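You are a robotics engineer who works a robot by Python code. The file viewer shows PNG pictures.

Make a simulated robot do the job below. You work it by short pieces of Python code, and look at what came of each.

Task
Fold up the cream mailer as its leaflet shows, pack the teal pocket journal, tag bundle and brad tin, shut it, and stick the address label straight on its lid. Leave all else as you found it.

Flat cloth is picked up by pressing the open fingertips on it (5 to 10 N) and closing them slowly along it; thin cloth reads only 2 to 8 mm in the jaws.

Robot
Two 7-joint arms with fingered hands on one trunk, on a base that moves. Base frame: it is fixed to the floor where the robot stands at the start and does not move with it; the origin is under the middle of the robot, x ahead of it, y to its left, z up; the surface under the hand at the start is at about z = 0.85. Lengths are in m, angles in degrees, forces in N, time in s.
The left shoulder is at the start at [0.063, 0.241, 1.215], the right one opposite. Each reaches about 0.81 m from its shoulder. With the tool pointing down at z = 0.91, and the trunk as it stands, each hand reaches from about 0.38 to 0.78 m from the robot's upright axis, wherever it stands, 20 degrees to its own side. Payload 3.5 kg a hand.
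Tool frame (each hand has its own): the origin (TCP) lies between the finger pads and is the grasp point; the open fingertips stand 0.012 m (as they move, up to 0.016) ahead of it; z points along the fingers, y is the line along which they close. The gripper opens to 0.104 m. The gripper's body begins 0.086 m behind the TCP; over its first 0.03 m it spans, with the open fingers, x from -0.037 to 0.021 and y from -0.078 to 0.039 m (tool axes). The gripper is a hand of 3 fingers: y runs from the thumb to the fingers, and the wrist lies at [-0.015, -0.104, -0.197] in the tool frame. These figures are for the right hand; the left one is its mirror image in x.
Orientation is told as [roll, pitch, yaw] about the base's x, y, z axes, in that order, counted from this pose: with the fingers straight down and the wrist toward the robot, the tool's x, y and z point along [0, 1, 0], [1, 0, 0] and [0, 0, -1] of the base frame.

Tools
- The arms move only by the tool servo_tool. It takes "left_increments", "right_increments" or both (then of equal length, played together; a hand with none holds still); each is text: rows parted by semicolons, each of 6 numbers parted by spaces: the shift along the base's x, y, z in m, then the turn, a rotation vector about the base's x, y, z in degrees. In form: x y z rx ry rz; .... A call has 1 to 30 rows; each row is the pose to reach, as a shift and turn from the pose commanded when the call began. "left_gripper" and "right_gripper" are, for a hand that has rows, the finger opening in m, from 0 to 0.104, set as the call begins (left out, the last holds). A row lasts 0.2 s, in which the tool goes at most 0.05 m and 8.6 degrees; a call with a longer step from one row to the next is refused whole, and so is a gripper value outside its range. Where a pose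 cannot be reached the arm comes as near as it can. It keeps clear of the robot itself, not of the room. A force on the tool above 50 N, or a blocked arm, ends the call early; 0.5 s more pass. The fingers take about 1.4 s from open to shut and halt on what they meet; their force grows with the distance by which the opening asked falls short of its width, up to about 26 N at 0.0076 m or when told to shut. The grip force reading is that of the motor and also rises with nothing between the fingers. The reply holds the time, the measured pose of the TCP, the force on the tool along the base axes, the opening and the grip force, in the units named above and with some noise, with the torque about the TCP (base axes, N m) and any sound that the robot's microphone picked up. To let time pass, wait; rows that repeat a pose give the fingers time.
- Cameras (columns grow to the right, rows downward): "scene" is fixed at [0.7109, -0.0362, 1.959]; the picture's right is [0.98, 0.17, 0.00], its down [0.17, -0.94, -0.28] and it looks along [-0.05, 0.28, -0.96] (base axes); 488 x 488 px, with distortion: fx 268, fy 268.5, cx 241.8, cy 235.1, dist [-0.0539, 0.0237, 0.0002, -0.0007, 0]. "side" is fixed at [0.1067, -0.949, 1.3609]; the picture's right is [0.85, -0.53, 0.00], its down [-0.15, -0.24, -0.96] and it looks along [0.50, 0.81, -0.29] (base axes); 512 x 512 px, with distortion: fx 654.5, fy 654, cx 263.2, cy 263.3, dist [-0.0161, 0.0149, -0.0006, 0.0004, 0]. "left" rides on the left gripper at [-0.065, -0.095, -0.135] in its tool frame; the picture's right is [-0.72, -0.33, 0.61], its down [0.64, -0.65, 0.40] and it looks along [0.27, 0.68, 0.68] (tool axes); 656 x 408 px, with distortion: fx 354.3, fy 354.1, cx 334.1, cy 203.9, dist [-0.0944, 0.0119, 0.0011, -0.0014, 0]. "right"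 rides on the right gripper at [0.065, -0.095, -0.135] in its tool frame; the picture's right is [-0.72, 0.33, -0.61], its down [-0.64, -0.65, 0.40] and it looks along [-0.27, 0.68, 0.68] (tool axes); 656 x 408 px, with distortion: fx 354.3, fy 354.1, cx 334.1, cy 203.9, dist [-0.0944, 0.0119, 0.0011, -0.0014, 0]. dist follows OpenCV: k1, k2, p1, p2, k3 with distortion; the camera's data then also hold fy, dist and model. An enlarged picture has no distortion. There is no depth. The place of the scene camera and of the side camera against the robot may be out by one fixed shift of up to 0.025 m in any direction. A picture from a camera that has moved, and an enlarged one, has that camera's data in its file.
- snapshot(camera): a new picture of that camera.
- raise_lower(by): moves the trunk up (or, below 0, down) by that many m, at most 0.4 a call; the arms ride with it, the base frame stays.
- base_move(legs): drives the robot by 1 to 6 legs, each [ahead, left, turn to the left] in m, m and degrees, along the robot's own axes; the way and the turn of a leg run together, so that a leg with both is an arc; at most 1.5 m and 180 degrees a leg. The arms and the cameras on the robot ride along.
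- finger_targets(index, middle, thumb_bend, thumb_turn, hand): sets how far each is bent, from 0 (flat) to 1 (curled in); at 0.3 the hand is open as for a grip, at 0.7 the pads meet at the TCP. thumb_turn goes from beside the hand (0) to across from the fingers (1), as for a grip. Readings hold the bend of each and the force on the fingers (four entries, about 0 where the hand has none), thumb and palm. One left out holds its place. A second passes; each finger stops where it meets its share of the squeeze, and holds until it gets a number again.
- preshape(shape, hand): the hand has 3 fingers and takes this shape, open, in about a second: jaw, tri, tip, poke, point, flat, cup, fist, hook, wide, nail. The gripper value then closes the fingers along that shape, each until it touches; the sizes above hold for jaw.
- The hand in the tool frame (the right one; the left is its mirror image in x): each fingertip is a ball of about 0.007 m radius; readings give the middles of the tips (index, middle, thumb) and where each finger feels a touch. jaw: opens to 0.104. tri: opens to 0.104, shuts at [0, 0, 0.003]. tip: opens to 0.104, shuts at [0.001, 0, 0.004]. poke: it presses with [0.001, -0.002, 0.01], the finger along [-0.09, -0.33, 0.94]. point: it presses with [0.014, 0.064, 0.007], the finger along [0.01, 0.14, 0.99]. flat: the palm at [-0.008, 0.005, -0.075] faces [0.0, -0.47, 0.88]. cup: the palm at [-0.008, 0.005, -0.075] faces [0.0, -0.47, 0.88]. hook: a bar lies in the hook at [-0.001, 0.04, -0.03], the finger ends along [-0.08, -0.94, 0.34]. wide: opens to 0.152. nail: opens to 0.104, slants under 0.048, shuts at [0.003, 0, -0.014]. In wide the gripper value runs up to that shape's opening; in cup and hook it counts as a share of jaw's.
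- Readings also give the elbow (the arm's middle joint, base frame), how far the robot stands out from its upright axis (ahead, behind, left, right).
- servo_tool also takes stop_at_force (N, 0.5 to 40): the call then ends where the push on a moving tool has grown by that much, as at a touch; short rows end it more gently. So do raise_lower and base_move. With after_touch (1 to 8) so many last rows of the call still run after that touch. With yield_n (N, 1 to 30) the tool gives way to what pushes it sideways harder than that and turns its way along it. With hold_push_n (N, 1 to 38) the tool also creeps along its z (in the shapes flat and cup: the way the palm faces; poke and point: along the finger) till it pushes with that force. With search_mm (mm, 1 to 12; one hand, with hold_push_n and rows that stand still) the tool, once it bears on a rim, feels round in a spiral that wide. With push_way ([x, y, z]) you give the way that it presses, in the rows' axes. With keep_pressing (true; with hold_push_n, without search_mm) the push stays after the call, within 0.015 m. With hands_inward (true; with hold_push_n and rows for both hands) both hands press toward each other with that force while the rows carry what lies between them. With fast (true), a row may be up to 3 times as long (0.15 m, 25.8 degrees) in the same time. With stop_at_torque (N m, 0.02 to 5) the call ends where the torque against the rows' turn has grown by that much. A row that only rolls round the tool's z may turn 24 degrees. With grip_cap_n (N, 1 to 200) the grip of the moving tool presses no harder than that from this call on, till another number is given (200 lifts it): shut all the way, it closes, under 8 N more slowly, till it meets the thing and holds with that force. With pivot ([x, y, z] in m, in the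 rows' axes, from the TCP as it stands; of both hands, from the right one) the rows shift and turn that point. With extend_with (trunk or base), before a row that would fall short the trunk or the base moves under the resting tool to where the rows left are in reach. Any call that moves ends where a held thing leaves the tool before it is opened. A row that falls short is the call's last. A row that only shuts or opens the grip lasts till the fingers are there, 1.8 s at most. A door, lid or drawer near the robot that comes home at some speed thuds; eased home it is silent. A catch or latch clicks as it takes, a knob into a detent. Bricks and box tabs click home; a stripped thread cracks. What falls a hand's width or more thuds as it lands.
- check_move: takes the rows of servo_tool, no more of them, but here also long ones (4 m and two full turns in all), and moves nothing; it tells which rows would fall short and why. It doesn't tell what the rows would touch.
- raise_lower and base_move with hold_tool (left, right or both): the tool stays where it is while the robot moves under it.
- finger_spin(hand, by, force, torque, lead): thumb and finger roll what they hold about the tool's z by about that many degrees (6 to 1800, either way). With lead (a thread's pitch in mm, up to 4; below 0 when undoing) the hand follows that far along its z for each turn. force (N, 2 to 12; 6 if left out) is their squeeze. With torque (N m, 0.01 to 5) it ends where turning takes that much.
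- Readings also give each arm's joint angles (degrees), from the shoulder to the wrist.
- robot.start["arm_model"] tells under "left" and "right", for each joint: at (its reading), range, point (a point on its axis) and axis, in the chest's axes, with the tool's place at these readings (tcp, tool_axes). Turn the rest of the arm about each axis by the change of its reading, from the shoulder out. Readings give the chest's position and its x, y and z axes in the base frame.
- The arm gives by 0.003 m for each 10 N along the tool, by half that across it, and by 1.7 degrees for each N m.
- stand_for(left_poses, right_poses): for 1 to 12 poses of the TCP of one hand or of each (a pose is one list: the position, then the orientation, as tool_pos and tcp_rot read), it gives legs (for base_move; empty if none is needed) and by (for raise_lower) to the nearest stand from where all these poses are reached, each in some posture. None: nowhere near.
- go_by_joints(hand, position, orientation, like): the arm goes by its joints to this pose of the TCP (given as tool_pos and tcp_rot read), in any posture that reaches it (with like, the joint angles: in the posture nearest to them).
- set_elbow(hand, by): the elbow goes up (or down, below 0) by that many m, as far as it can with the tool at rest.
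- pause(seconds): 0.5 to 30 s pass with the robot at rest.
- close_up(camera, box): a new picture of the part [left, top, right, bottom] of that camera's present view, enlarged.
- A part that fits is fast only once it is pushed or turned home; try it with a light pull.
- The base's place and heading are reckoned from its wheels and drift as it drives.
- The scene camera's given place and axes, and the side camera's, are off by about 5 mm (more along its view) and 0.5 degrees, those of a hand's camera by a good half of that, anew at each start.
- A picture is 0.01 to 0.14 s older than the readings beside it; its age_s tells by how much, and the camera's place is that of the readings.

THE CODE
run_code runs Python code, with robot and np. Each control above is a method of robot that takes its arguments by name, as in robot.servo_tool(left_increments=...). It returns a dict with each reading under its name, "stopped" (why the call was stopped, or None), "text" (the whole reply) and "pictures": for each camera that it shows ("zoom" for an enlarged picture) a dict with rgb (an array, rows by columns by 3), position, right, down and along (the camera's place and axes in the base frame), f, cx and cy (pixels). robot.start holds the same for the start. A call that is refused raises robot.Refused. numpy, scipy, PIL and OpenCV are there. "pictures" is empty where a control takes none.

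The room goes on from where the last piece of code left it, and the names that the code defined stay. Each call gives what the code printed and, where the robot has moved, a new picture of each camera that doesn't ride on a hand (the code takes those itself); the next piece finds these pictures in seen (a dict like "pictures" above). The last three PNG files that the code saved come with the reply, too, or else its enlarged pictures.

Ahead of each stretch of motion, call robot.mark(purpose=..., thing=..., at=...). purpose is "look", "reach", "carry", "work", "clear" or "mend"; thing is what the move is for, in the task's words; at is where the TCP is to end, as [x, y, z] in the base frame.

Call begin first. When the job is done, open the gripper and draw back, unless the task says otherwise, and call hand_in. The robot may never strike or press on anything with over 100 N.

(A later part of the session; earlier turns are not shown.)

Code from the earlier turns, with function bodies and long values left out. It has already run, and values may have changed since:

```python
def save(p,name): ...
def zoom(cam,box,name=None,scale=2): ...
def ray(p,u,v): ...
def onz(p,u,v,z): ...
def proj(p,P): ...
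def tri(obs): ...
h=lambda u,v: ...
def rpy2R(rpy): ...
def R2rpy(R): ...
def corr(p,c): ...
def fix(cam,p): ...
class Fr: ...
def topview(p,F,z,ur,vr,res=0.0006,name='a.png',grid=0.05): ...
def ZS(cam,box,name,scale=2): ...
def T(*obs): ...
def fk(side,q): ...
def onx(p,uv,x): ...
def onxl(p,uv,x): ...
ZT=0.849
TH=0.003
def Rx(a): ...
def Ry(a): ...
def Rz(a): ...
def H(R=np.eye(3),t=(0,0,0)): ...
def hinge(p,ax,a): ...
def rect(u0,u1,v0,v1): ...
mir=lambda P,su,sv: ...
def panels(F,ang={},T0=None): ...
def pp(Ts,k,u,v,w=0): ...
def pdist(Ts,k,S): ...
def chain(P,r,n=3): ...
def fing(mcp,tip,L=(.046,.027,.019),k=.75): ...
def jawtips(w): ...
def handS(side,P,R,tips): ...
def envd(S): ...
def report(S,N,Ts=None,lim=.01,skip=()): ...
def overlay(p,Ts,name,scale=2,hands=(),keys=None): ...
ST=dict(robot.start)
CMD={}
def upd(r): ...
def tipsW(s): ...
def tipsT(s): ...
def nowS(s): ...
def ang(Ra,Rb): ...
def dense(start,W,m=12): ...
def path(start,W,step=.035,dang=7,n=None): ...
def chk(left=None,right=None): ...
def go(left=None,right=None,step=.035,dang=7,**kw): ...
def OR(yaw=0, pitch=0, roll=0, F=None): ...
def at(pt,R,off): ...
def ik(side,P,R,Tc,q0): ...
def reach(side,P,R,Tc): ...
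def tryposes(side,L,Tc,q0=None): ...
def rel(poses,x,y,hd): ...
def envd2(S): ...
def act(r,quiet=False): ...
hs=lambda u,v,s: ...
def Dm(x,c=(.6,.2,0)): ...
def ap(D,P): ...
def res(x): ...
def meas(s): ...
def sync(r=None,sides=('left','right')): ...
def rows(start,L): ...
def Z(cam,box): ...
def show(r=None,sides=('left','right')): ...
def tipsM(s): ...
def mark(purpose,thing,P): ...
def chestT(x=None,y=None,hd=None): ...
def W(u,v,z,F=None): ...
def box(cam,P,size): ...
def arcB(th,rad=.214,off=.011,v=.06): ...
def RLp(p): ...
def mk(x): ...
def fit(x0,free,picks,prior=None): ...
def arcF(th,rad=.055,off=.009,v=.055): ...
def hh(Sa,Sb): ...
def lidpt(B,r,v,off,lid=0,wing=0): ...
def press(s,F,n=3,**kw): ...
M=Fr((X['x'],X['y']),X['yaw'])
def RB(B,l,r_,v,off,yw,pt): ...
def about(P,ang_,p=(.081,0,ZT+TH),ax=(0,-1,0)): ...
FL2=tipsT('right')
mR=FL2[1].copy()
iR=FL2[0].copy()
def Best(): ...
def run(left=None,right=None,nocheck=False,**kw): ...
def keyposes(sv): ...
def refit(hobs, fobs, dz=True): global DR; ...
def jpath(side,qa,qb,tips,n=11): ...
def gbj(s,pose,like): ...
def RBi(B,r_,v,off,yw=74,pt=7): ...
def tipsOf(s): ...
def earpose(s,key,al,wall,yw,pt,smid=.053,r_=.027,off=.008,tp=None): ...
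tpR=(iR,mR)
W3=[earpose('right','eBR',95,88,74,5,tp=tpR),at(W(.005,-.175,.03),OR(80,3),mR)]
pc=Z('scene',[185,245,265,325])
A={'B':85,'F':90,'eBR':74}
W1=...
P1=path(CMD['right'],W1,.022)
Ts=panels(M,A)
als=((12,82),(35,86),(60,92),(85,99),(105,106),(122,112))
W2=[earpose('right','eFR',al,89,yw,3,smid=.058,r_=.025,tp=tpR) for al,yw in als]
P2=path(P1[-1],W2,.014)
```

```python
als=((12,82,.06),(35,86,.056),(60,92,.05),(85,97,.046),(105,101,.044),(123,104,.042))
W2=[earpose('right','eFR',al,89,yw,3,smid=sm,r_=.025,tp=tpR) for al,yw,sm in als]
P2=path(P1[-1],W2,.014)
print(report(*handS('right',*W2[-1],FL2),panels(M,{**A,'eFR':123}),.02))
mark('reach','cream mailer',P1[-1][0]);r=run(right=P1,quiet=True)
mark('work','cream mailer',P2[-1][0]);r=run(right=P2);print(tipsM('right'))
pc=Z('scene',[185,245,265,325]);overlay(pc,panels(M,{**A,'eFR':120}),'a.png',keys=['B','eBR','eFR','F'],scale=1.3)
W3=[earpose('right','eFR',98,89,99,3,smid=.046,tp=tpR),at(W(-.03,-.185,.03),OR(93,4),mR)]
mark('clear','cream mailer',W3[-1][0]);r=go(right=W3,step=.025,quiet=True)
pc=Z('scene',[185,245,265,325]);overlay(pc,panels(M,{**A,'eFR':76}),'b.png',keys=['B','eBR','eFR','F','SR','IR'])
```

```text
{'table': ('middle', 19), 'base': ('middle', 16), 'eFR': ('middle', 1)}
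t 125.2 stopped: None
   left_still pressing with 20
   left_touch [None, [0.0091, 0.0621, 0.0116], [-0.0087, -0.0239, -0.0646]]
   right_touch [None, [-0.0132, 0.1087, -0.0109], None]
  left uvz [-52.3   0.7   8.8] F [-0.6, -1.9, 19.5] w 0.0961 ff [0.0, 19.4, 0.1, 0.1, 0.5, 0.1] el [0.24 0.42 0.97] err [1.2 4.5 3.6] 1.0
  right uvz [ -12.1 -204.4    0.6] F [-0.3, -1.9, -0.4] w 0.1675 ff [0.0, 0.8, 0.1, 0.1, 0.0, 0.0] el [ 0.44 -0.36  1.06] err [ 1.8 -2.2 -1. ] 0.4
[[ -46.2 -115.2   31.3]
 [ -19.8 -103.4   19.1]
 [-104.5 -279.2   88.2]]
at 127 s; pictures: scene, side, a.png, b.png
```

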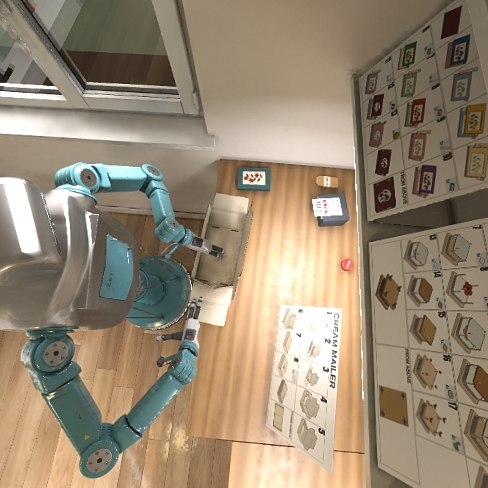

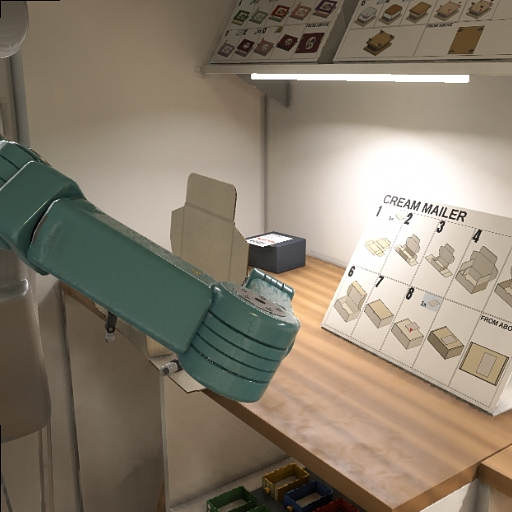

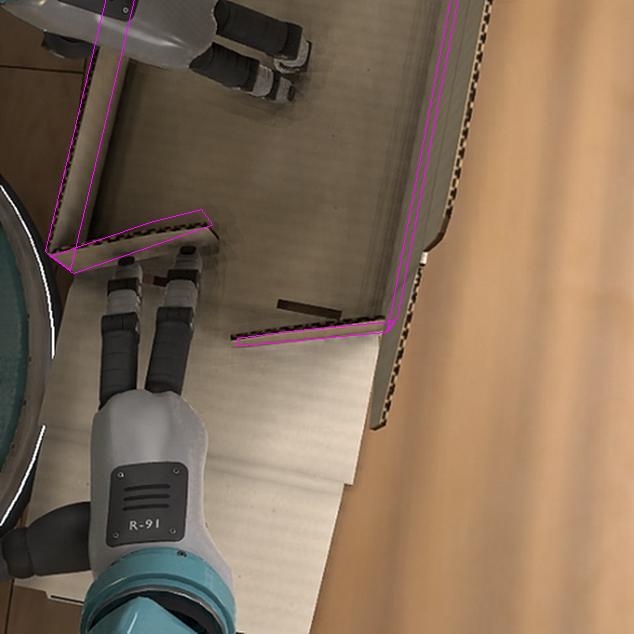

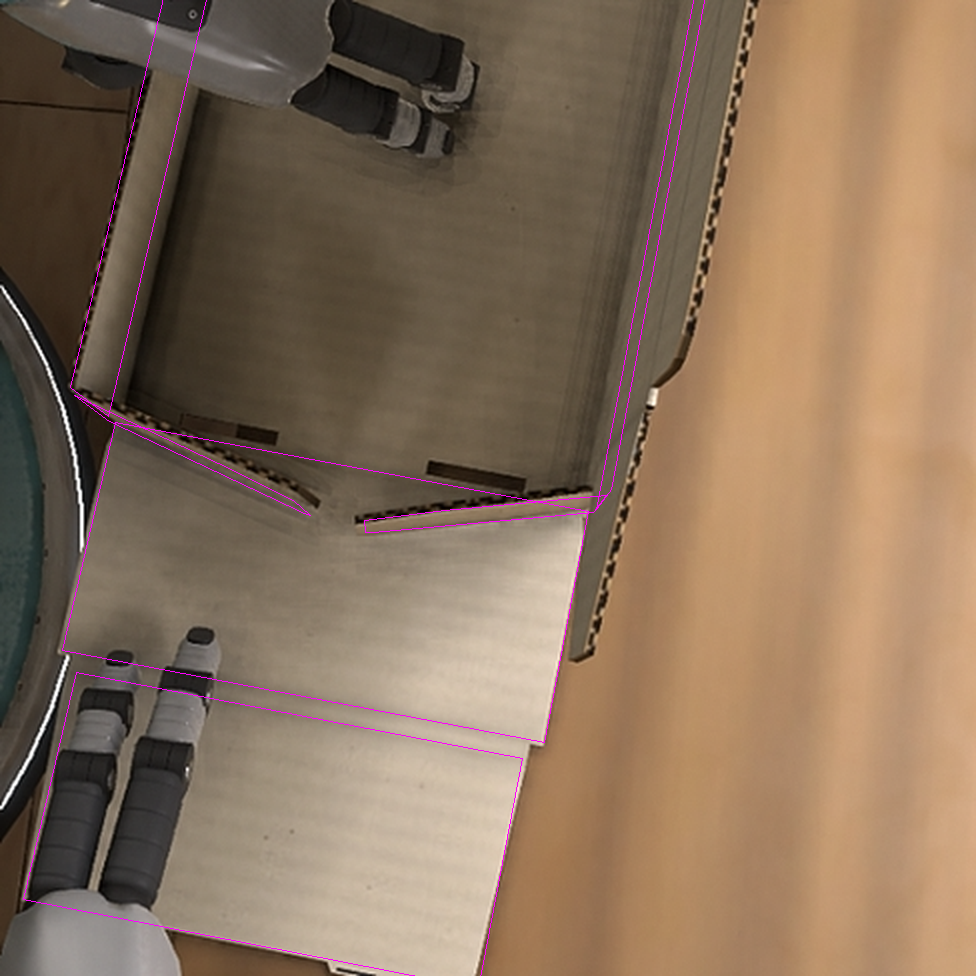

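```python
A={'B':85,'F':90,'eBR':74,'eFR':78}
def sidept(sd,S,r_,u,off,D=0,I=0):
    sv=1 if sd=='L' else -1
    Ts=panels(M,{'S'+sd:S,'D'+sd:D,'I'+sd:I});return pp(Ts,('S' if r_<.075 else 'I')+sd,u,sv*(.119+r_),-TH/2-off)
W1=[at(W(-.036,-.27,.028),OR(88,7),mR),at(W(-.04,-.30,.004),OR(84,10),mR),at(W(-.041,-.29,-.021),OR(83,11),mR),at(W(-.042,-.25,-.022),OR(83,11),mR)]
P1=path(CMD['right'],W1,.025);Ts=panels(M,A)
for a in P1: print(report(*handS('right',*a,FL2),Ts,.012),end='')
sq=((8,-.04,.017,11),(22,-.03,.011,11),(40,-.015,.009,10),(60,0,.008,7),(78,.008,.008,4),(90,.01,.008,0))
W2=[at(sidept('R',S,.128,u,off),OR(84+S/15,pt),mR) for S,u,off,pt in sq]
P2=path(P1[-1],W2,.018)
for (S,*_),a in zip(sq,W2): print(S,report(*handS('right',*a,FL2),panels(M,{**A,'SR':S}),.012))
print(chk(right=P1+P2))
```

```text
{}{}{}{}{}{}{}{'IR': ('middle', 1)}8 {'table': ('middle', 11), 'IR': ('middle', 0)}
22 {'IR': ('middle', 1)}
40 {'IR': ('middle', 2)}
60 {'IR': ('middle', 1)}
78 {'IR': ('middle', 1)}
90 {'IR': ('middle', 1)}
every row is in reach
right fingertips at the last pose, as now bent (base frame): [[0.556, 0.044, 0.988], [0.579, 0.053, 0.981], [0.459, -0.097, 1.052]]
at 128 s; pictures: scene, side
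```

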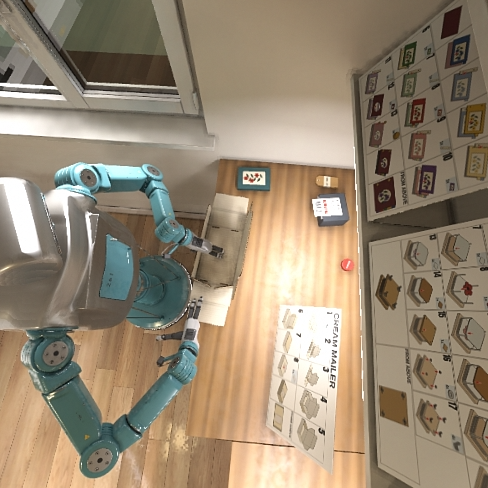

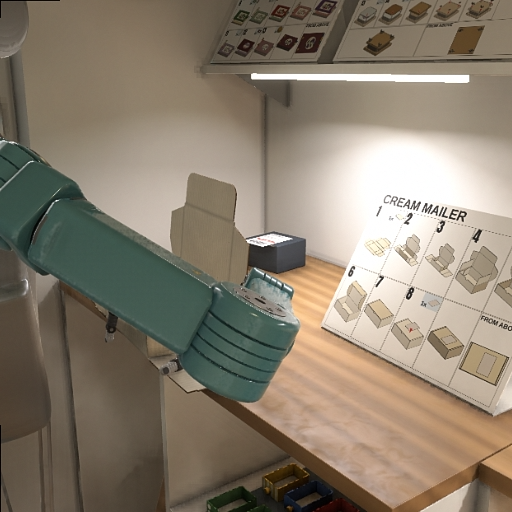

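```python
mark('reach','cream mailer',P1[-1][0]);r=run(right=P1,quiet=True);print(tipsM('right'),ST['right_finger forces'])
mark('work','cream mailer',P2[-1][0]);r=run(right=P2);print(tipsM('right'))
Ts=panels(M,{**A,'eBR':90,'eFR':90,'SR':90})
pc=Z('scene',[185,245,265,325]);overlay(pc,Ts,'a.png',keys=['B','eBR','eFR','F','SR','IR'])
pb=Z('left',[250,0,656,250]);overlay(pb,Ts,'b.png',scale=1.5,keys=['B','eBR','eFR','F','SR','IR'])
```

```text
[[ -66.3 -259.6  -16.7]
 [ -42.4 -251.4  -20.7]
 [-178.8 -399.    21.1]] [0.1, 0.3, 0.1, 0.1, 0.0, 0.0]
t 133.5 stopped: None
   left_still pressing with 20
   left_touch [None, [0.0086, 0.0617, 0.0106], None]
   right_touch [None, [-0.0131, 0.1175, -0.0237], None]
  left uvz [-52.1   0.8   9. ] F [1.3, -0.8, 19.0] w 0.1019 ff [0.0, 19.5, 0.0, 0.1, 0.2, 0.1] el [0.24 0.42 0.97] err [1.4 4.6 3.8] 1.0
  right uvz [   1.2 -237.1  111.4] F [-0.3, -0.8, -0.5] w 0.1676 ff [0.1, 0.8, 0.0, 0.0, 0.0, 0.0] el [ 0.45 -0.4   1.12] err [ 1.5 -0.5 -0.7] 0.2
[[ -10.4 -140.8  136.7]
 [  18.9 -127.9  136.6]
 [-106.3 -282.6  201.7]]
at 134 s; pictures: scene, side, a.png, b.png
```

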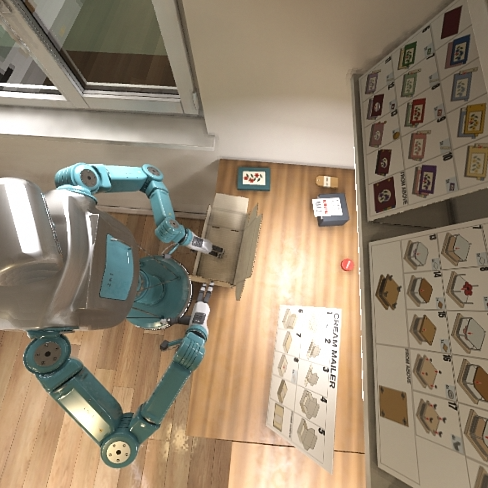

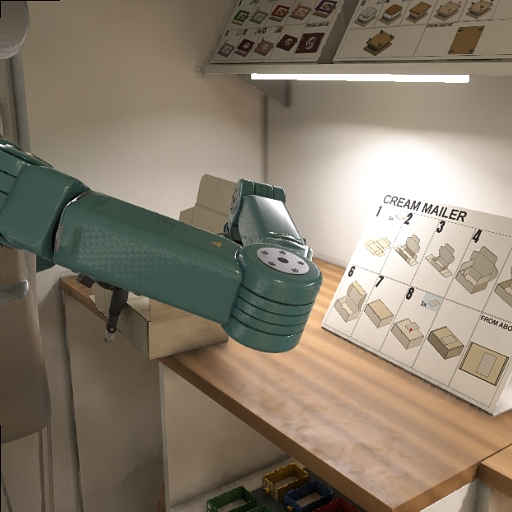

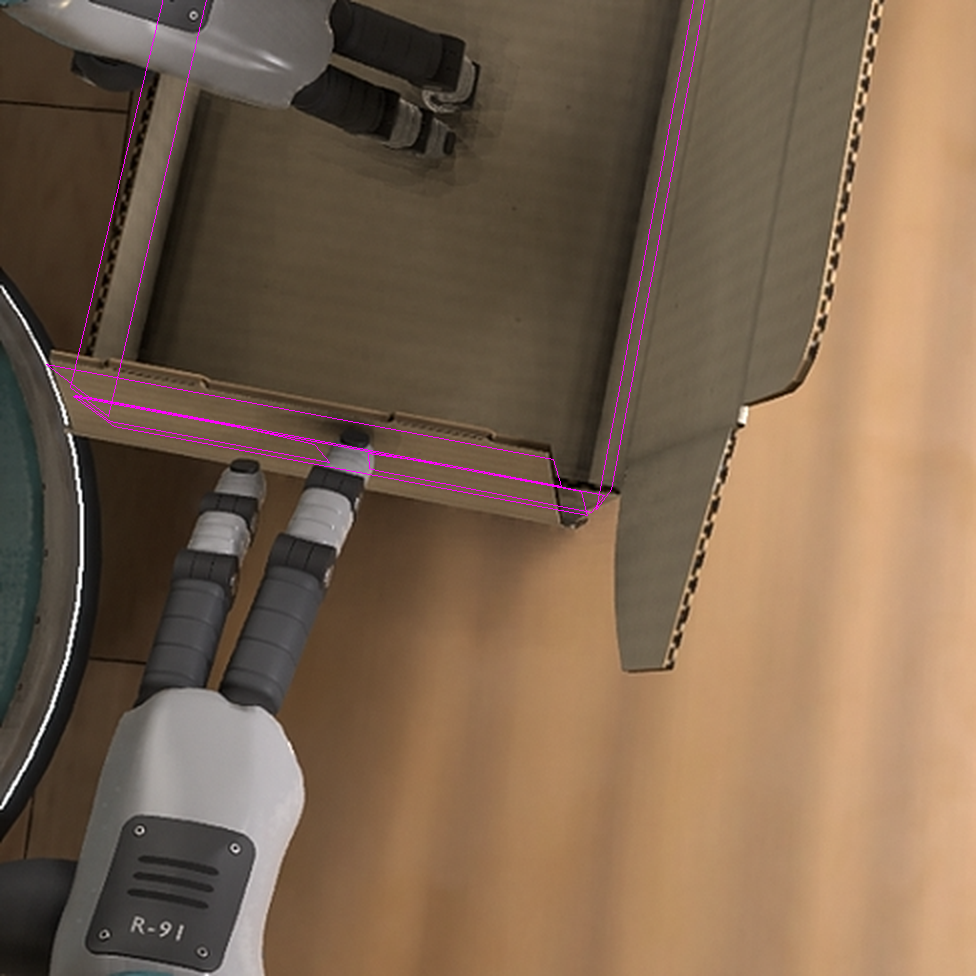

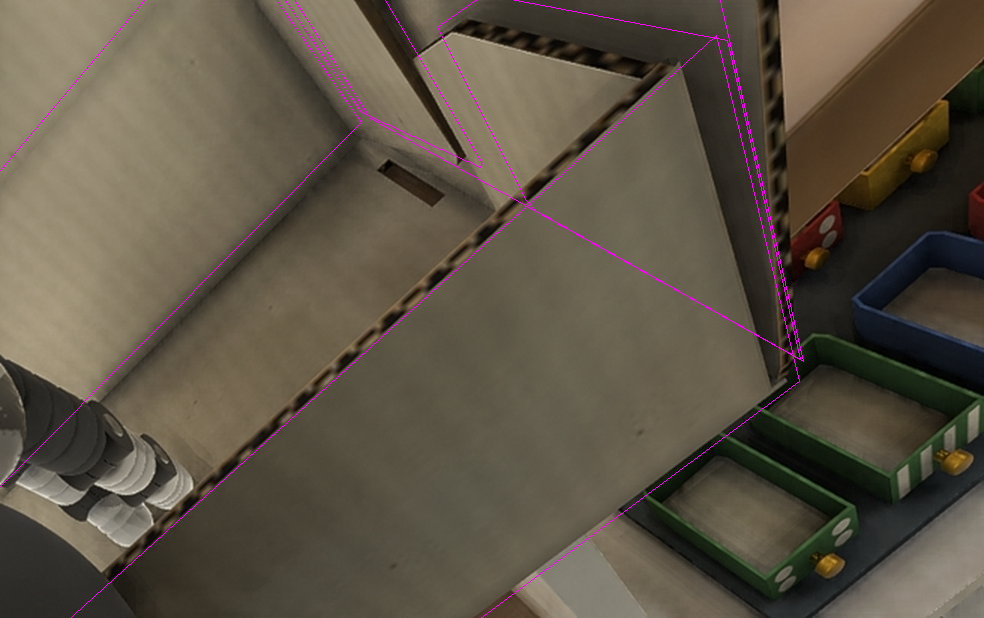

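```python
A.update(B=76,eBR=90,eFR=90)
sq=((10,8,.128,-3),(22,18,.126,-9),(36,29,.124,-17),(48,38,.123,-24),(56,46,.122,-28))
W2=[at(sidept('R',89,r_,.012,.008,D,I),OR(90,pt),mR) for D,I,r_,pt in sq]
P2=path(CMD['right'],W2,.012,6)
for (D,I,*_),a in zip(sq,W2):
    Ts=panels(M,{**A,'SR':89,'DR':D,'IR':I});print(D+I,report(*handS('right',*a,FL2),Ts,.02),hh(nowS('left'),handS('right',*a,FL2)),report(*nowS('left'),Ts,.02,skip=('F','base','table')))
mark('work','cream mailer',P2[-1][0]);r=run(right=P2);print(tipsM('right'),ST['right_joint angles'])
pc=Z('scene',[185,245,265,325]);overlay(pc,Ts,'a.png',keys=['B','eBR','eFR','F','SR','IR'])
pb=Z('left',[250,0,656,250]);overlay(pb,Ts,'b.png',scale=1.5,keys=['F','SR','IR'])
```

```text
18 {'IR': ('middle', 1)} (105, 'palm', 'middle') {}
40 {'IR': ('middle', 1)} (87, 'palm', 'middle') {}
65 {'IR': ('middle', 1)} (71, 'palm', 'middle') {}
86 {'IR': ('middle', 1)} (61, 'palm', 'index') {}
102 {'IR': ('middle', 1)} (57, 'index', 'middle') {}
t 136.3 stopped: None
   left_still pressing with 20
   left_touch [None, [0.0091, 0.0618, 0.0117], None]
   right_touch [None, [-0.0059, 0.1034, -0.0063], None]
  left uvz [-52.1   0.9   9. ] F [-0.1, -1.1, 21.3] w 0.0974 ff [0.0, 20.0, 0.1, 0.0, 0.0, 0.0] el [0.24 0.42 0.97] err [1.4 4.7 3.8] 1.0
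  right uvz [   3.1 -176.3  118.9] F [1.1, -0.6, 2.8] w 0.1676 ff [0.0, 2.9, 0.0, 0.0, 0.0, 0.0] el [ 0.52 -0.26  1.14] err [ 1.4 -0.2  1.1] 0.9
[[  -7.8  -79.    97.1]
 [  12.9  -84.3   84.1]
 [-104.5 -174.4  220. ]] [81.2, 25.9, -74.4, 101.3, 78.6, -91.3, -5.5]
at 137 s; pictures: scene, side, a.png, b.png
```

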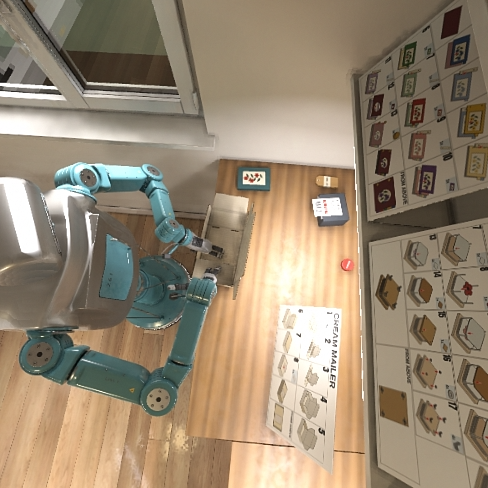

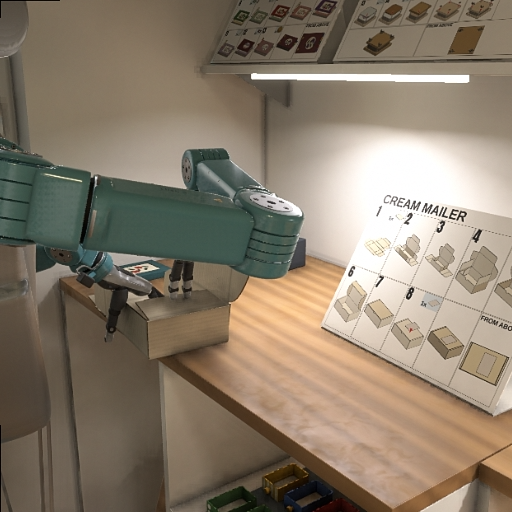

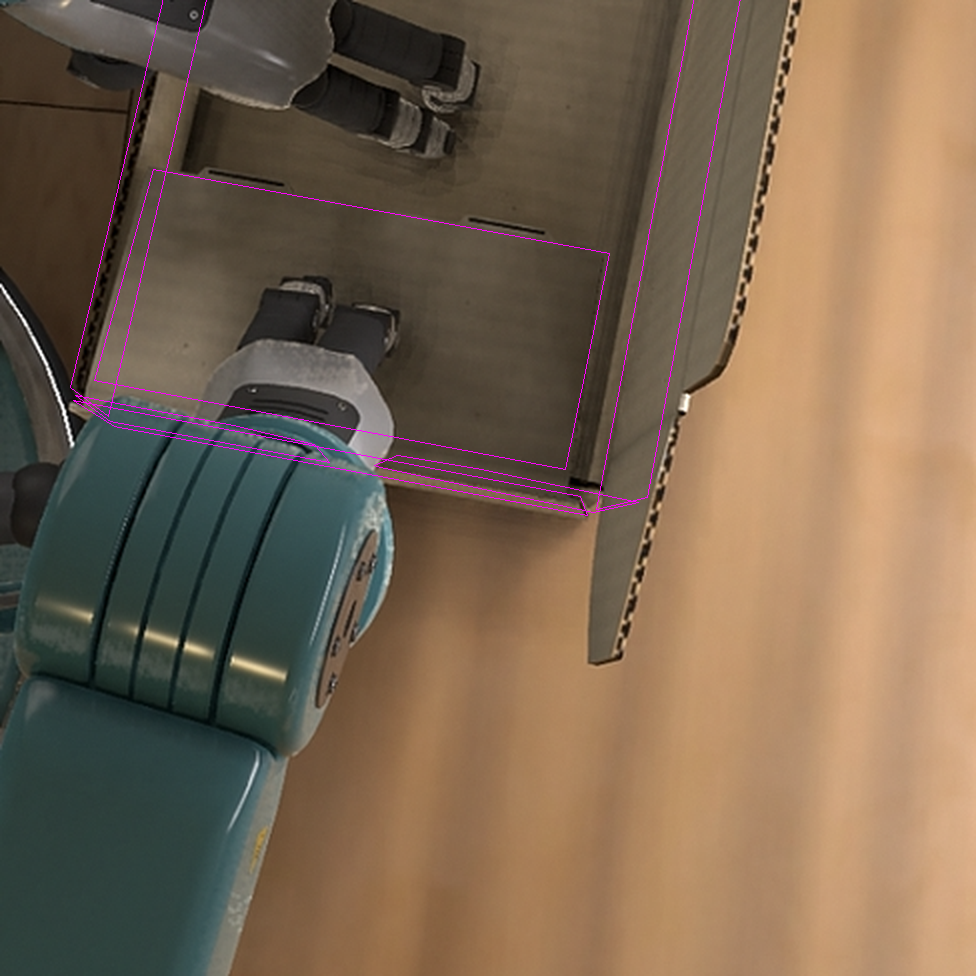

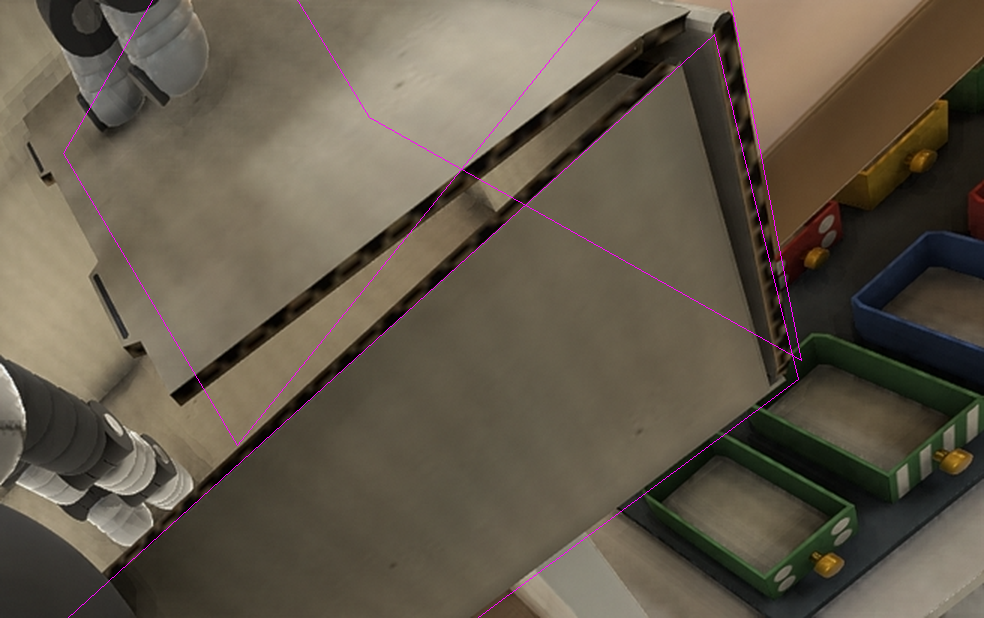

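```python
W1=[at(W(.012,-.088,.112),OR(90,-18),mR),at(W(.012,-.135,.142),OR(90,-4),mR)]
mark('reach','cream mailer',W(.0,-.18,.13))
r=go(right=W1,step=.022,quiet=True)
jt=jawtips(.075);fj=(jt[0]+jt[1])/2
W2=[at(W(.004,-.145,.145),OR(90,27),fj)]
P2=path(CMD['right'],W2,.02,4.5)
r=run(right=P2,rg=.075);print(tipsM('right'),ST['right_bend'])
Ts=panels(M,{**A,'B':82,'SR':68,'DR':35,'IR':28})
pc=Z('scene',[185,245,265,325]);overlay(pc,Ts,'a.png',keys=['B','eBR','eFR','F','SR','IR'],scale=1.4)
pb=Z('left',[250,0,656,250]);overlay(pb,Ts,'b.png',scale=1.3,keys=['F','SR','IR'])
pa=Z('side',[100,240,280,380]);overlay(pa,Ts,'c.png',keys=['SR','IR'],scale=1.6)
```

```text
t 141.4 stopped: None
   left_still pressing with 20
   left_touch [None, [0.0087, 0.063, 0.0117], None]
  left uvz [-53.2  -0.1  10.4] F [-0.1, -2.4, 20.8] w 0.0962 ff [0.1, 20.5, 0.0, 0.0, 0.2, 0.0] el [0.24 0.42 0.97] err [0.3 3.7 5.2] 1.1
  right uvz [   2.7 -185.8  126.7] F [0.9, 0.1, -0.1] w 0.0768 ff [0.0, 0.0, 0.0, 0.1, 0.0, 0.0] el [ 0.42 -0.41  1.08] err [ 1.2  0.4 -1.8] 0.3
[[  -3.4 -143.7  144.1]
 [  13.5 -145.   143. ]
 [   2.6 -224.6  103.4]] [0.41, 0.41, 0.4, 0.99]
at 143 s; pictures: scene, side, a.png, b.png, c.png
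```

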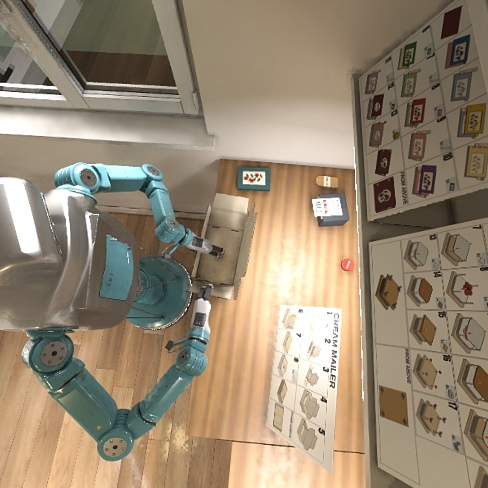

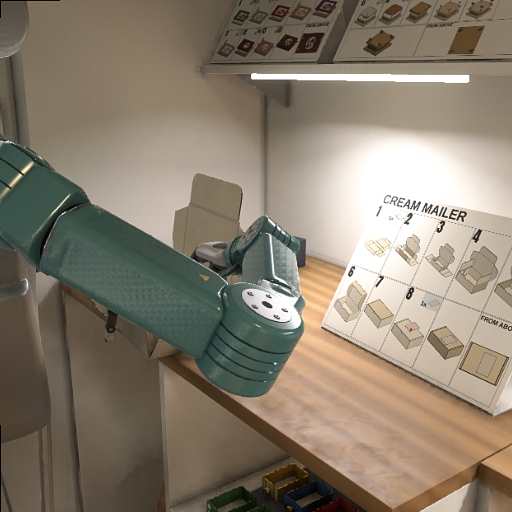

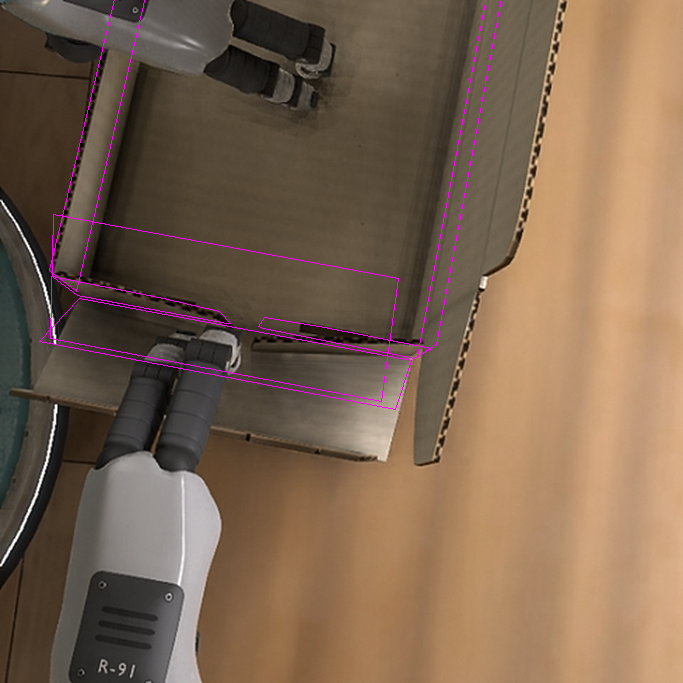

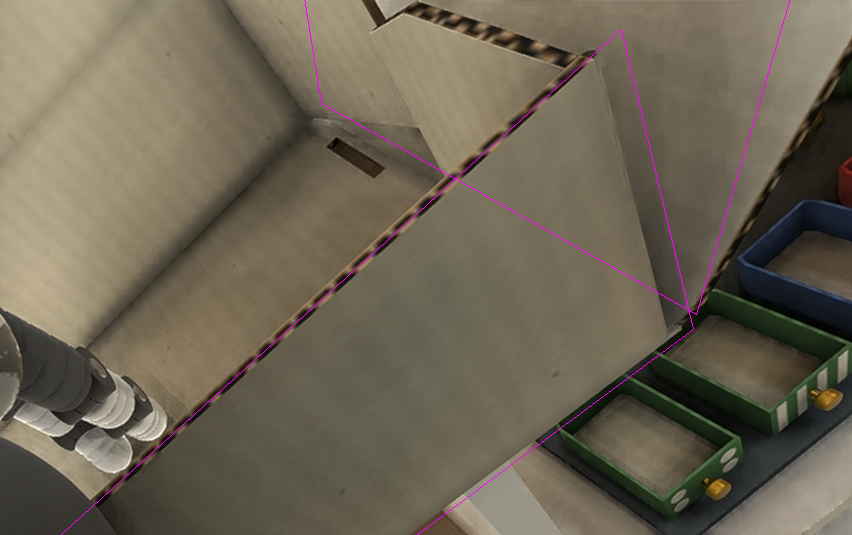

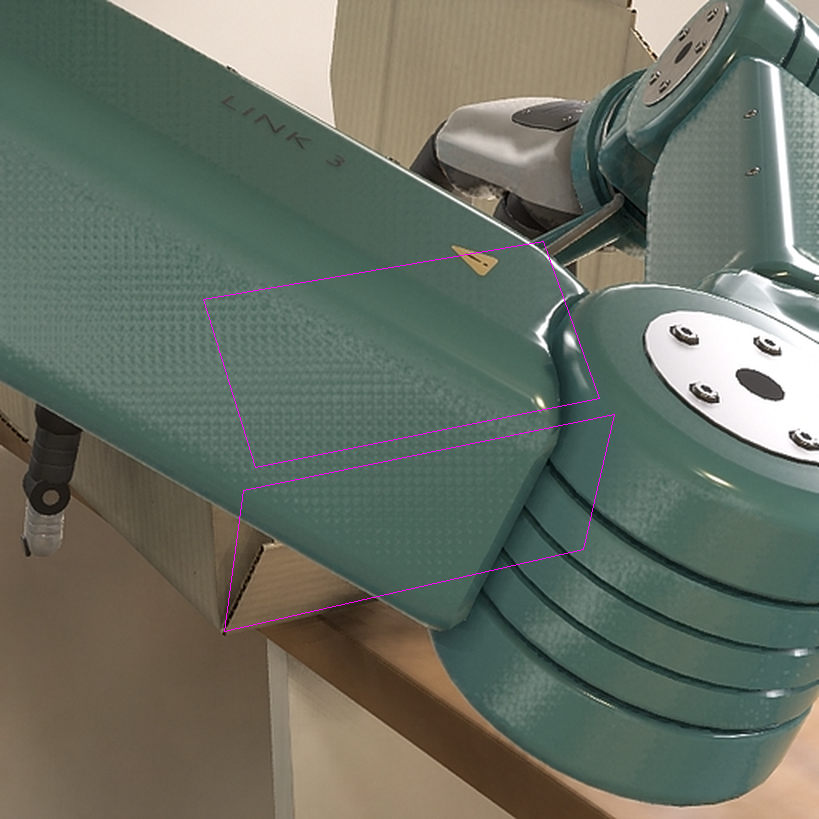

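```python
pb=Z('right',[0,0,656,408]);Ts=panels(M,{**A,'B':82,'SR':45,'DR':25,'IR':20});overlay(pb,Ts,'b.png',scale=1.6,keys=['SR','IR'])
```

```text
at 145 s; pictures: b.png
```

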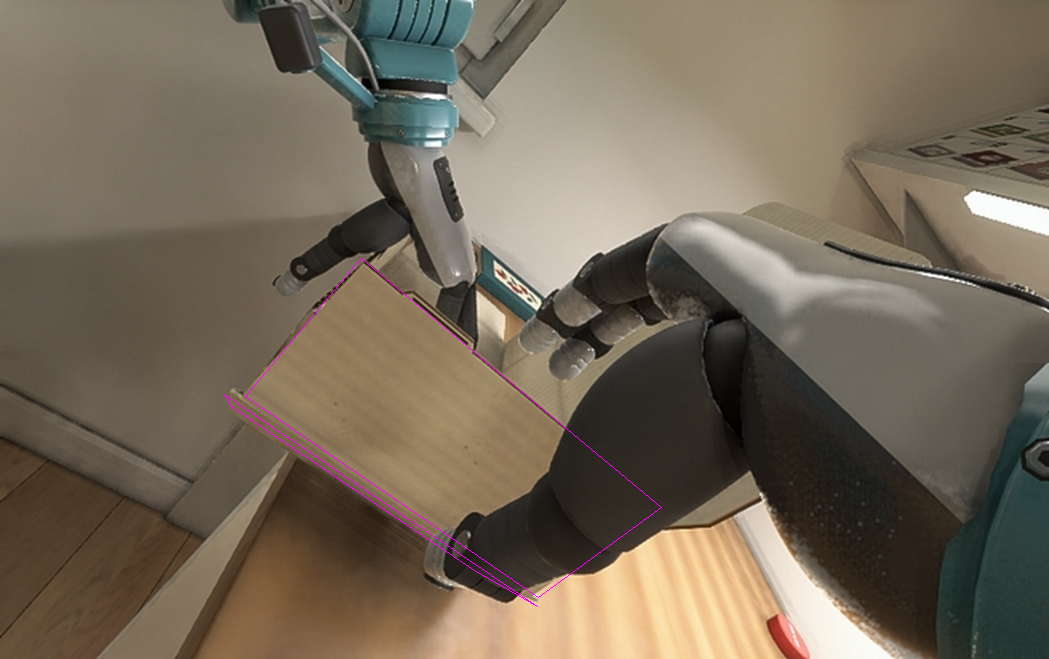

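```python
def fjt(w,s='right'):
    jt=jawtips(w);f=(jt[0]+jt[1])/2
    if s=='left': f[0]*=-1
    return f
def SP(S,rel,r_,off,sd='R',u=.002): return sidept(sd,S,.081+r_,u,off,rel*.53,rel*.47)
wj=.066
W1=[at(W(.002,-.17,.152),OR(90,27),fjt(wj)),at(W(.002,-.203,.142),OR(90,27),fjt(wj)),at(SP(47,43,.055,.016),OR(90,27),fjt(wj))]
P1=path(CMD['right'],W1,.018);A['B']=82
for a in P1: print(report(*handS('right',*a,jawtips(.07)),panels(M,{**A,'SR':47,'DR':23,'IR':20}),.012),end='')
sq=((58,44,27),(72,47,27),(82,57,27),(88,72,26),(89,95,23))
W2=[at(SP(S,rel,.052,.0075),OR(90,pt),fjt(wj)) for S,rel,pt in sq]
P2=path(P1[-1],W2,.016)
for (S,rel,_),a in zip(sq,W2):
    Ts=panels(M,{**A,'SR':S,'DR':rel*.53,'IR':rel*.47});Sa=handS('right',*a,jawtips(wj));print(S,rel,report(*Sa,Ts,.02),hh(nowS('left'),Sa),(M.l(Sa[0][29,:3])-[0,0,ZT]).round(3))
print(chk(right=P1+P2))
```

```text
{}{'IR': ('index', 10)}{}{}{'IR': ('middle', 4)}58 44 {'IR': ('middle', 0)} (138, 'palm', 'index') [-0.001 -0.231  0.09 ]
72 47 {'IR': ('middle', 0)} (107, 'palm', 'index') [-0.001 -0.197  0.095]
82 57 {'IR': ('middle', 0)} (77, 'palm', 'index') [-0.001 -0.167  0.089]
88 72 {'SR': ('thumb', 13), 'DR': ('thumb', 13), 'IR': ('index', 0)} (54, 'palm', 'index') [-0.001 -0.145  0.076]
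89 95 {'eFR': ('thumb', 9), 'eBR': ('thumb', 13), 'SR': ('thumb', 6), 'DR': ('thumb', 18), 'IR': ('index', 0)} (42, 'index', 'index') [-0.    -0.137  0.058]
every row is in reach
right fingertips at the last pose, as now bent (base frame): [[0.563, 0.126, 0.941], [0.58, 0.125, 0.941], [0.568, 0.042, 0.907]]
at 147 s; pictures: scene, side
```

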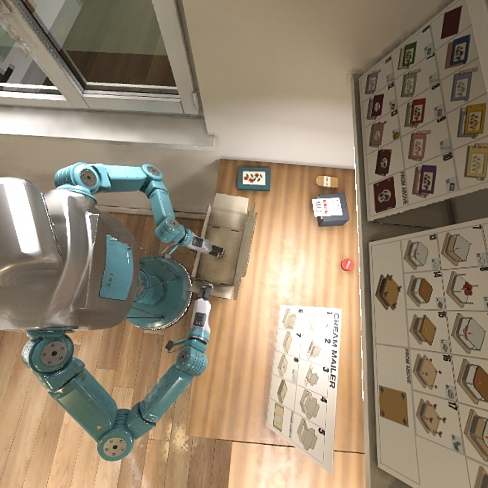

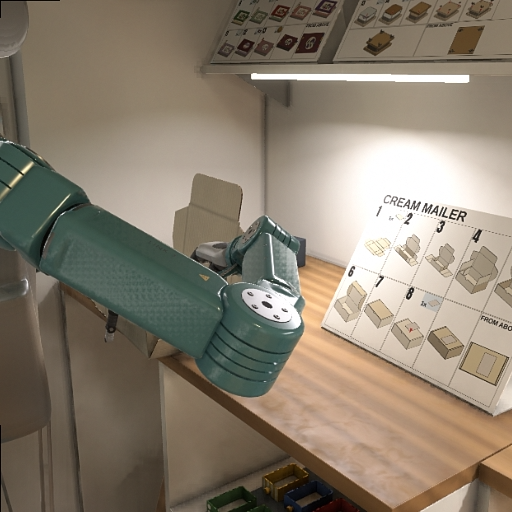

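```python
W2.append(at(SP(89,112,.052,.0075),OR(90,17),fjt(wj)));P2=path(P1[-1],W2,.016)
r=run(right=P1,rg=wj,quiet=True)
mark('work','cream mailer',P2[-1][0]);r=run(right=P2);print(tipsM('right'))
Ts=panels(M,{**A,'SR':89,'DR':59,'IR':53})
pb=Z('left',[250,0,656,250]);overlay(pb,Ts,'b.png',scale=1.3,keys=['F','SR','IR'])
pa=Z('right',[0,0,656,408]);overlay(pa,Ts,'a.png',scale=1.3,keys=['SR','IR'])
```

```text
t 153.8 stopped: None
   left_still pressing with 20
   left_touch [None, [0.0092, 0.0622, 0.0109], [-0.0101, -0.0235, -0.0643]]
   right_touch [None, [-0.0113, 0.041, 0.0127], None]
  left uvz [-53.2  -0.1  10.1] F [1.6, -1.2, 20.5] w 0.102 ff [0.0, 19.6, 0.0, 0.0, 0.7, 0.1] el [0.25 0.42 0.97] err [0.3 3.7 4.9] 0.9
  right uvz [  -0.  -100.2   66. ] F [-0.7, 1.4, 2.4] w 0.0668 ff [0.2, 1.6, 0.1, 0.0, 0.0, 0.0] el [ 0.47 -0.33  1.06] err [0.5 1.8 1.5] 0.4
[[  -6.5  -60.8   74.2]
 [  11.2  -59.8   74. ]
 [   0.7 -138.6   51. ]]
at 154 s; pictures: scene, side, b.png, a.png
```

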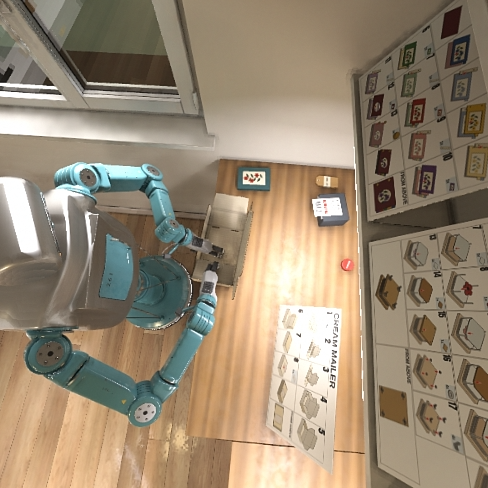

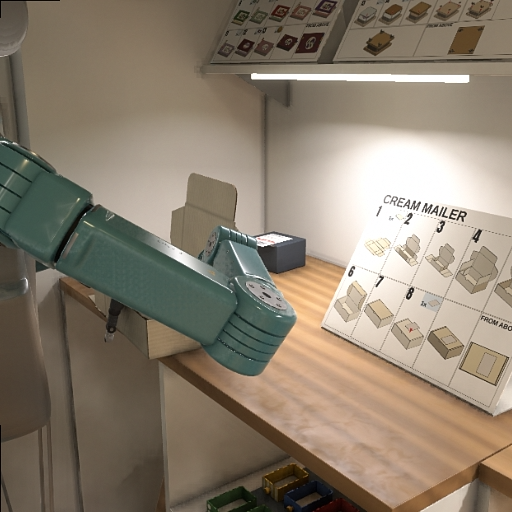

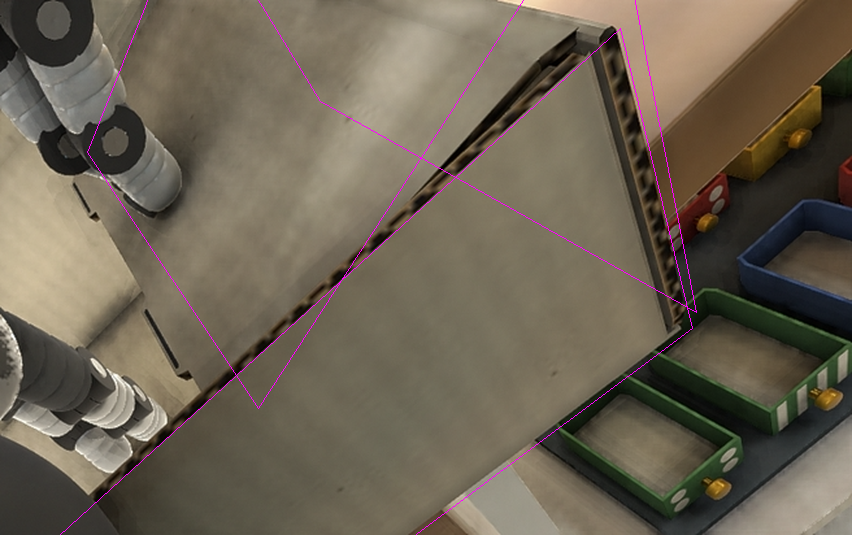

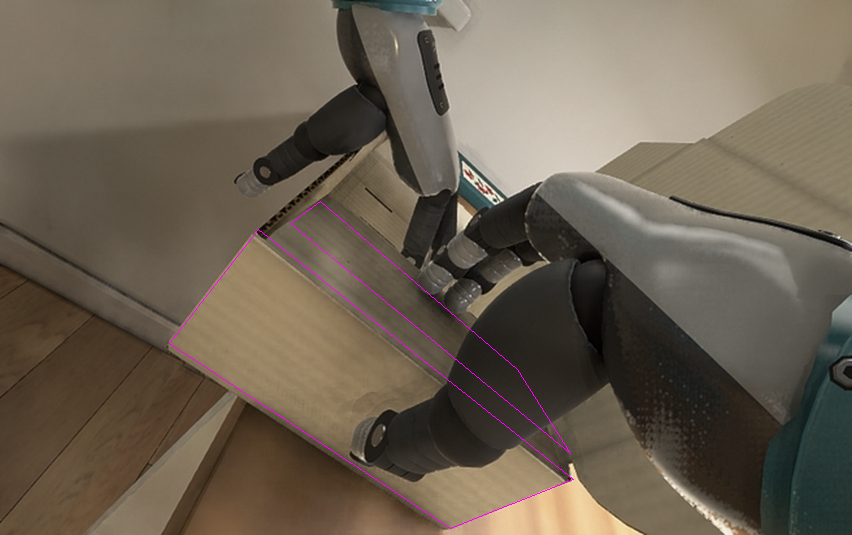

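```python
mark('work','cream mailer',W(0,-.117,.029))
for v,z,pt,w in((-.101,.047,11,.05),(-.109,.035,3,.031)):
    r=go(right=[(W(0,v,z),OR(90,pt))],step=.008,dang=3,rg=w,quiet=True);print(tipsM('right').tolist(),ST['right_finger forces'],ST['right_wrist_force'],[ (k,r[k]) for k in r if 'sound' in k or 'heard' in k])
pb=Z('left',[250,0,656,250]);overlay(pb,None,'b.png',scale=1.3)
pc=Z('scene',[185,245,265,325]);overlay(pc,None,'a.png',scale=1.6)
```

```text
[[-5.5, -68.6, 51.1], [12.2, -67.3, 51.6], [1.2, -130.4, 39.8]] [2.4, 0.4, 0.0, 0.0, 0.0, 0.0] [0.0, 2.2, 2.7] []
[[-3.9, -76.7, 30.7], [12.9, -76.4, 30.4], [0.9, -126.3, 30.3]] [1.9, 0.7, 0.0, 0.0, 0.4, 0.0] [-0.1, 2.1, 1.5] []
at 157 s; pictures: scene, side, b.png, a.png
```

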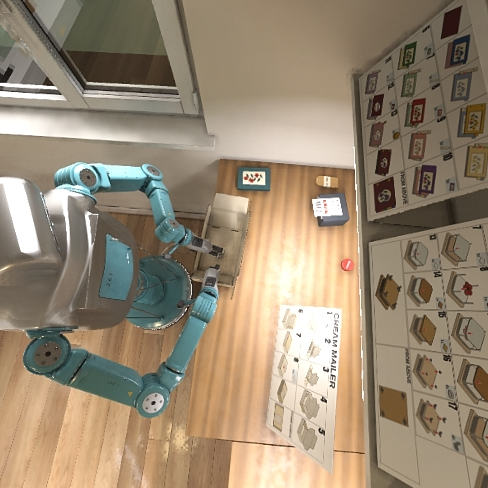

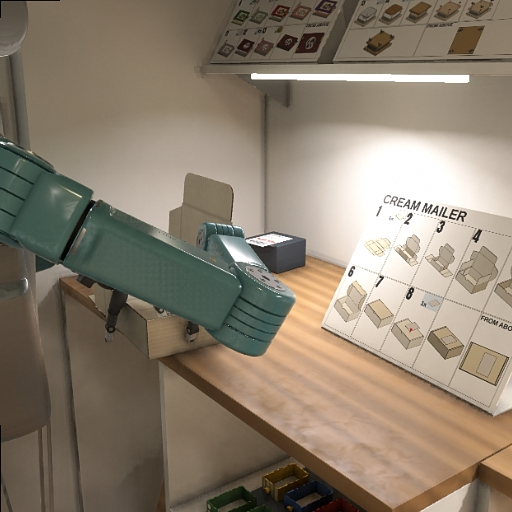

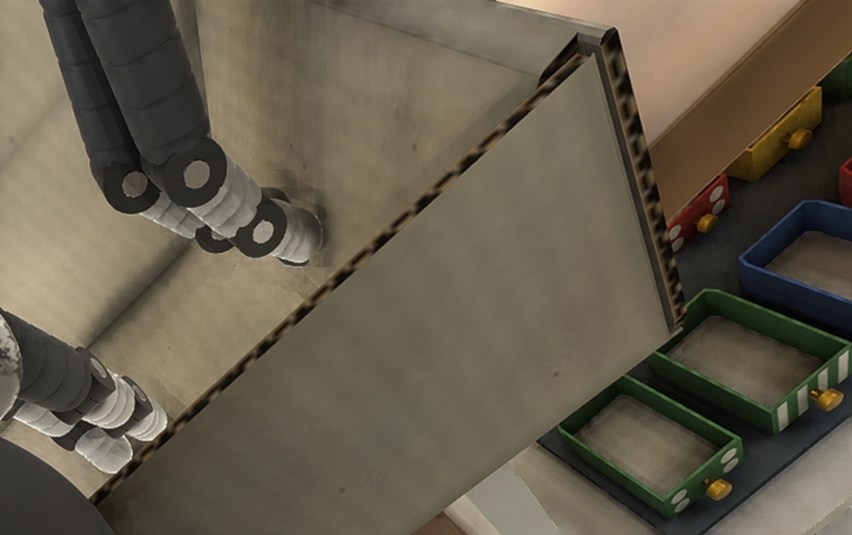

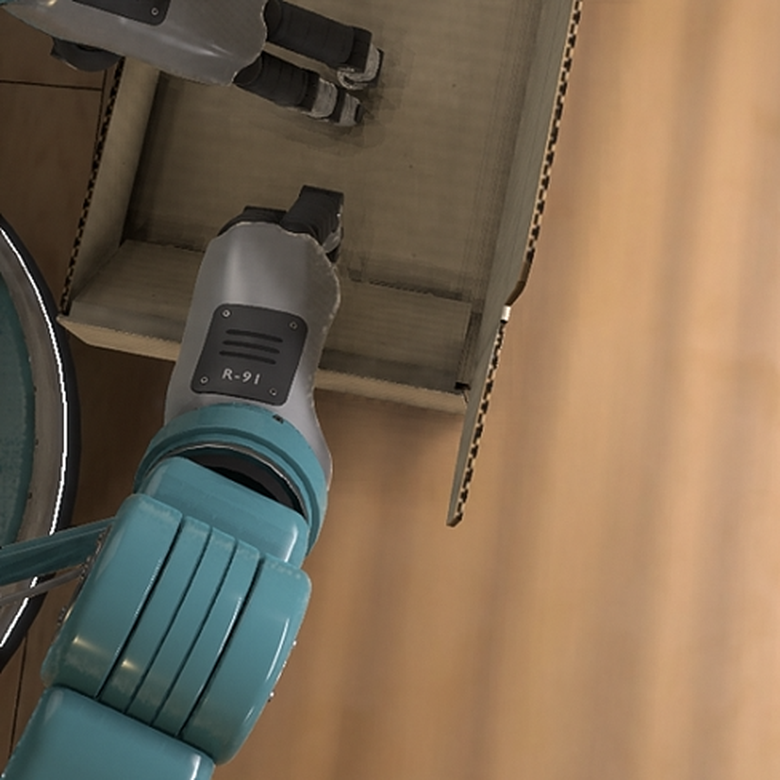

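```python
show(sides=['right'])
P,R=CMD['right'];Pm=meas('right')[0]
tg=(P+(W(0,-.113,.028)-Pm),OR(90,0))
r=run(right=path(CMD['right'],[tg],.004,2)+[tg],rg=0,grip_cap_n=20);print(tipsM('right'),ST['right_grasp_force']);print([l for l in r['text'].split('\n') if not l.startswith(('left','right'))])
pb=Z('left',[250,0,656,250]);overlay(pb,None,'b.png',scale=1.3)
pc=Z('scene',[185,245,265,325]);overlay(pc,None,'a.png',scale=1.6)
```

```text
t 156.2 stopped: None
   left_still pressing with 20
   left_touch [None, [0.0092, 0.0615, 0.0115], None]
   right_touch [[0.0058, 0.0243, 0.0073], [-0.0112, 0.0236, 0.007], [0.0013, -0.0127, 0.0027]]
  right uvz [   1.7 -106.1   33.7] F [-0.1, 2.1, 1.5] w 0.0391 ff [1.9, 0.7, 0.0, 0.0, 0.4, 0.0] el [ 0.48 -0.3   1.07] err [ 1.7  2.9 -1.3] 0.3
t 160.1 stopped: None
   left_still pressing with 20
   left_touch [None, [0.0098, 0.0627, 0.0109], None]
   right_touch [[0.0062, 0.0178, 0.0039], [-0.0107, 0.0173, 0.0042], [0.0002, -0.0082, 0.0008]]
  left uvz [-53.2   0.   10.3] F [0.7, -1.7, 20.2] w 0.0958 ff [0.1, 20.2, 0.0, 0.1, 0.1, 0.0] el [0.25 0.42 0.97] err [0.3 3.8 5.1] 1.0
  right uvz [   0.4 -113.6   31.9] F [3.6, 2.0, 4.2] w 0.0264 ff [12.2, 5.7, 0.0, 0.1, 13.6, 0.0] el [ 0.49 -0.3   1.07] err [2.1 2.3 2.6] 0.7
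[[  -5.6  -91.8   29.5]
 [  10.9  -92.1   28.2]
 [  -0.2 -126.6   30.6]] 19.8
['t: 160.1', 'trunk travel left (down, up): [-0.311, 0.443]', 'robot x, y, heading: [0.1288, 0.0128, 10.8]', 'stands out: [0.491, 0.24, 0.446, 0.444]', 'chest position: [0.1693, 0.022, 1.2182]', 'chest axes: [[0.9756, 0.1856, -0.1171], [-0.1869, 0.9824, 0.0002], [0.1151, 0.0217, 0.9931]]']
at 161 s; pictures: scene, side, b.png, a.png
```

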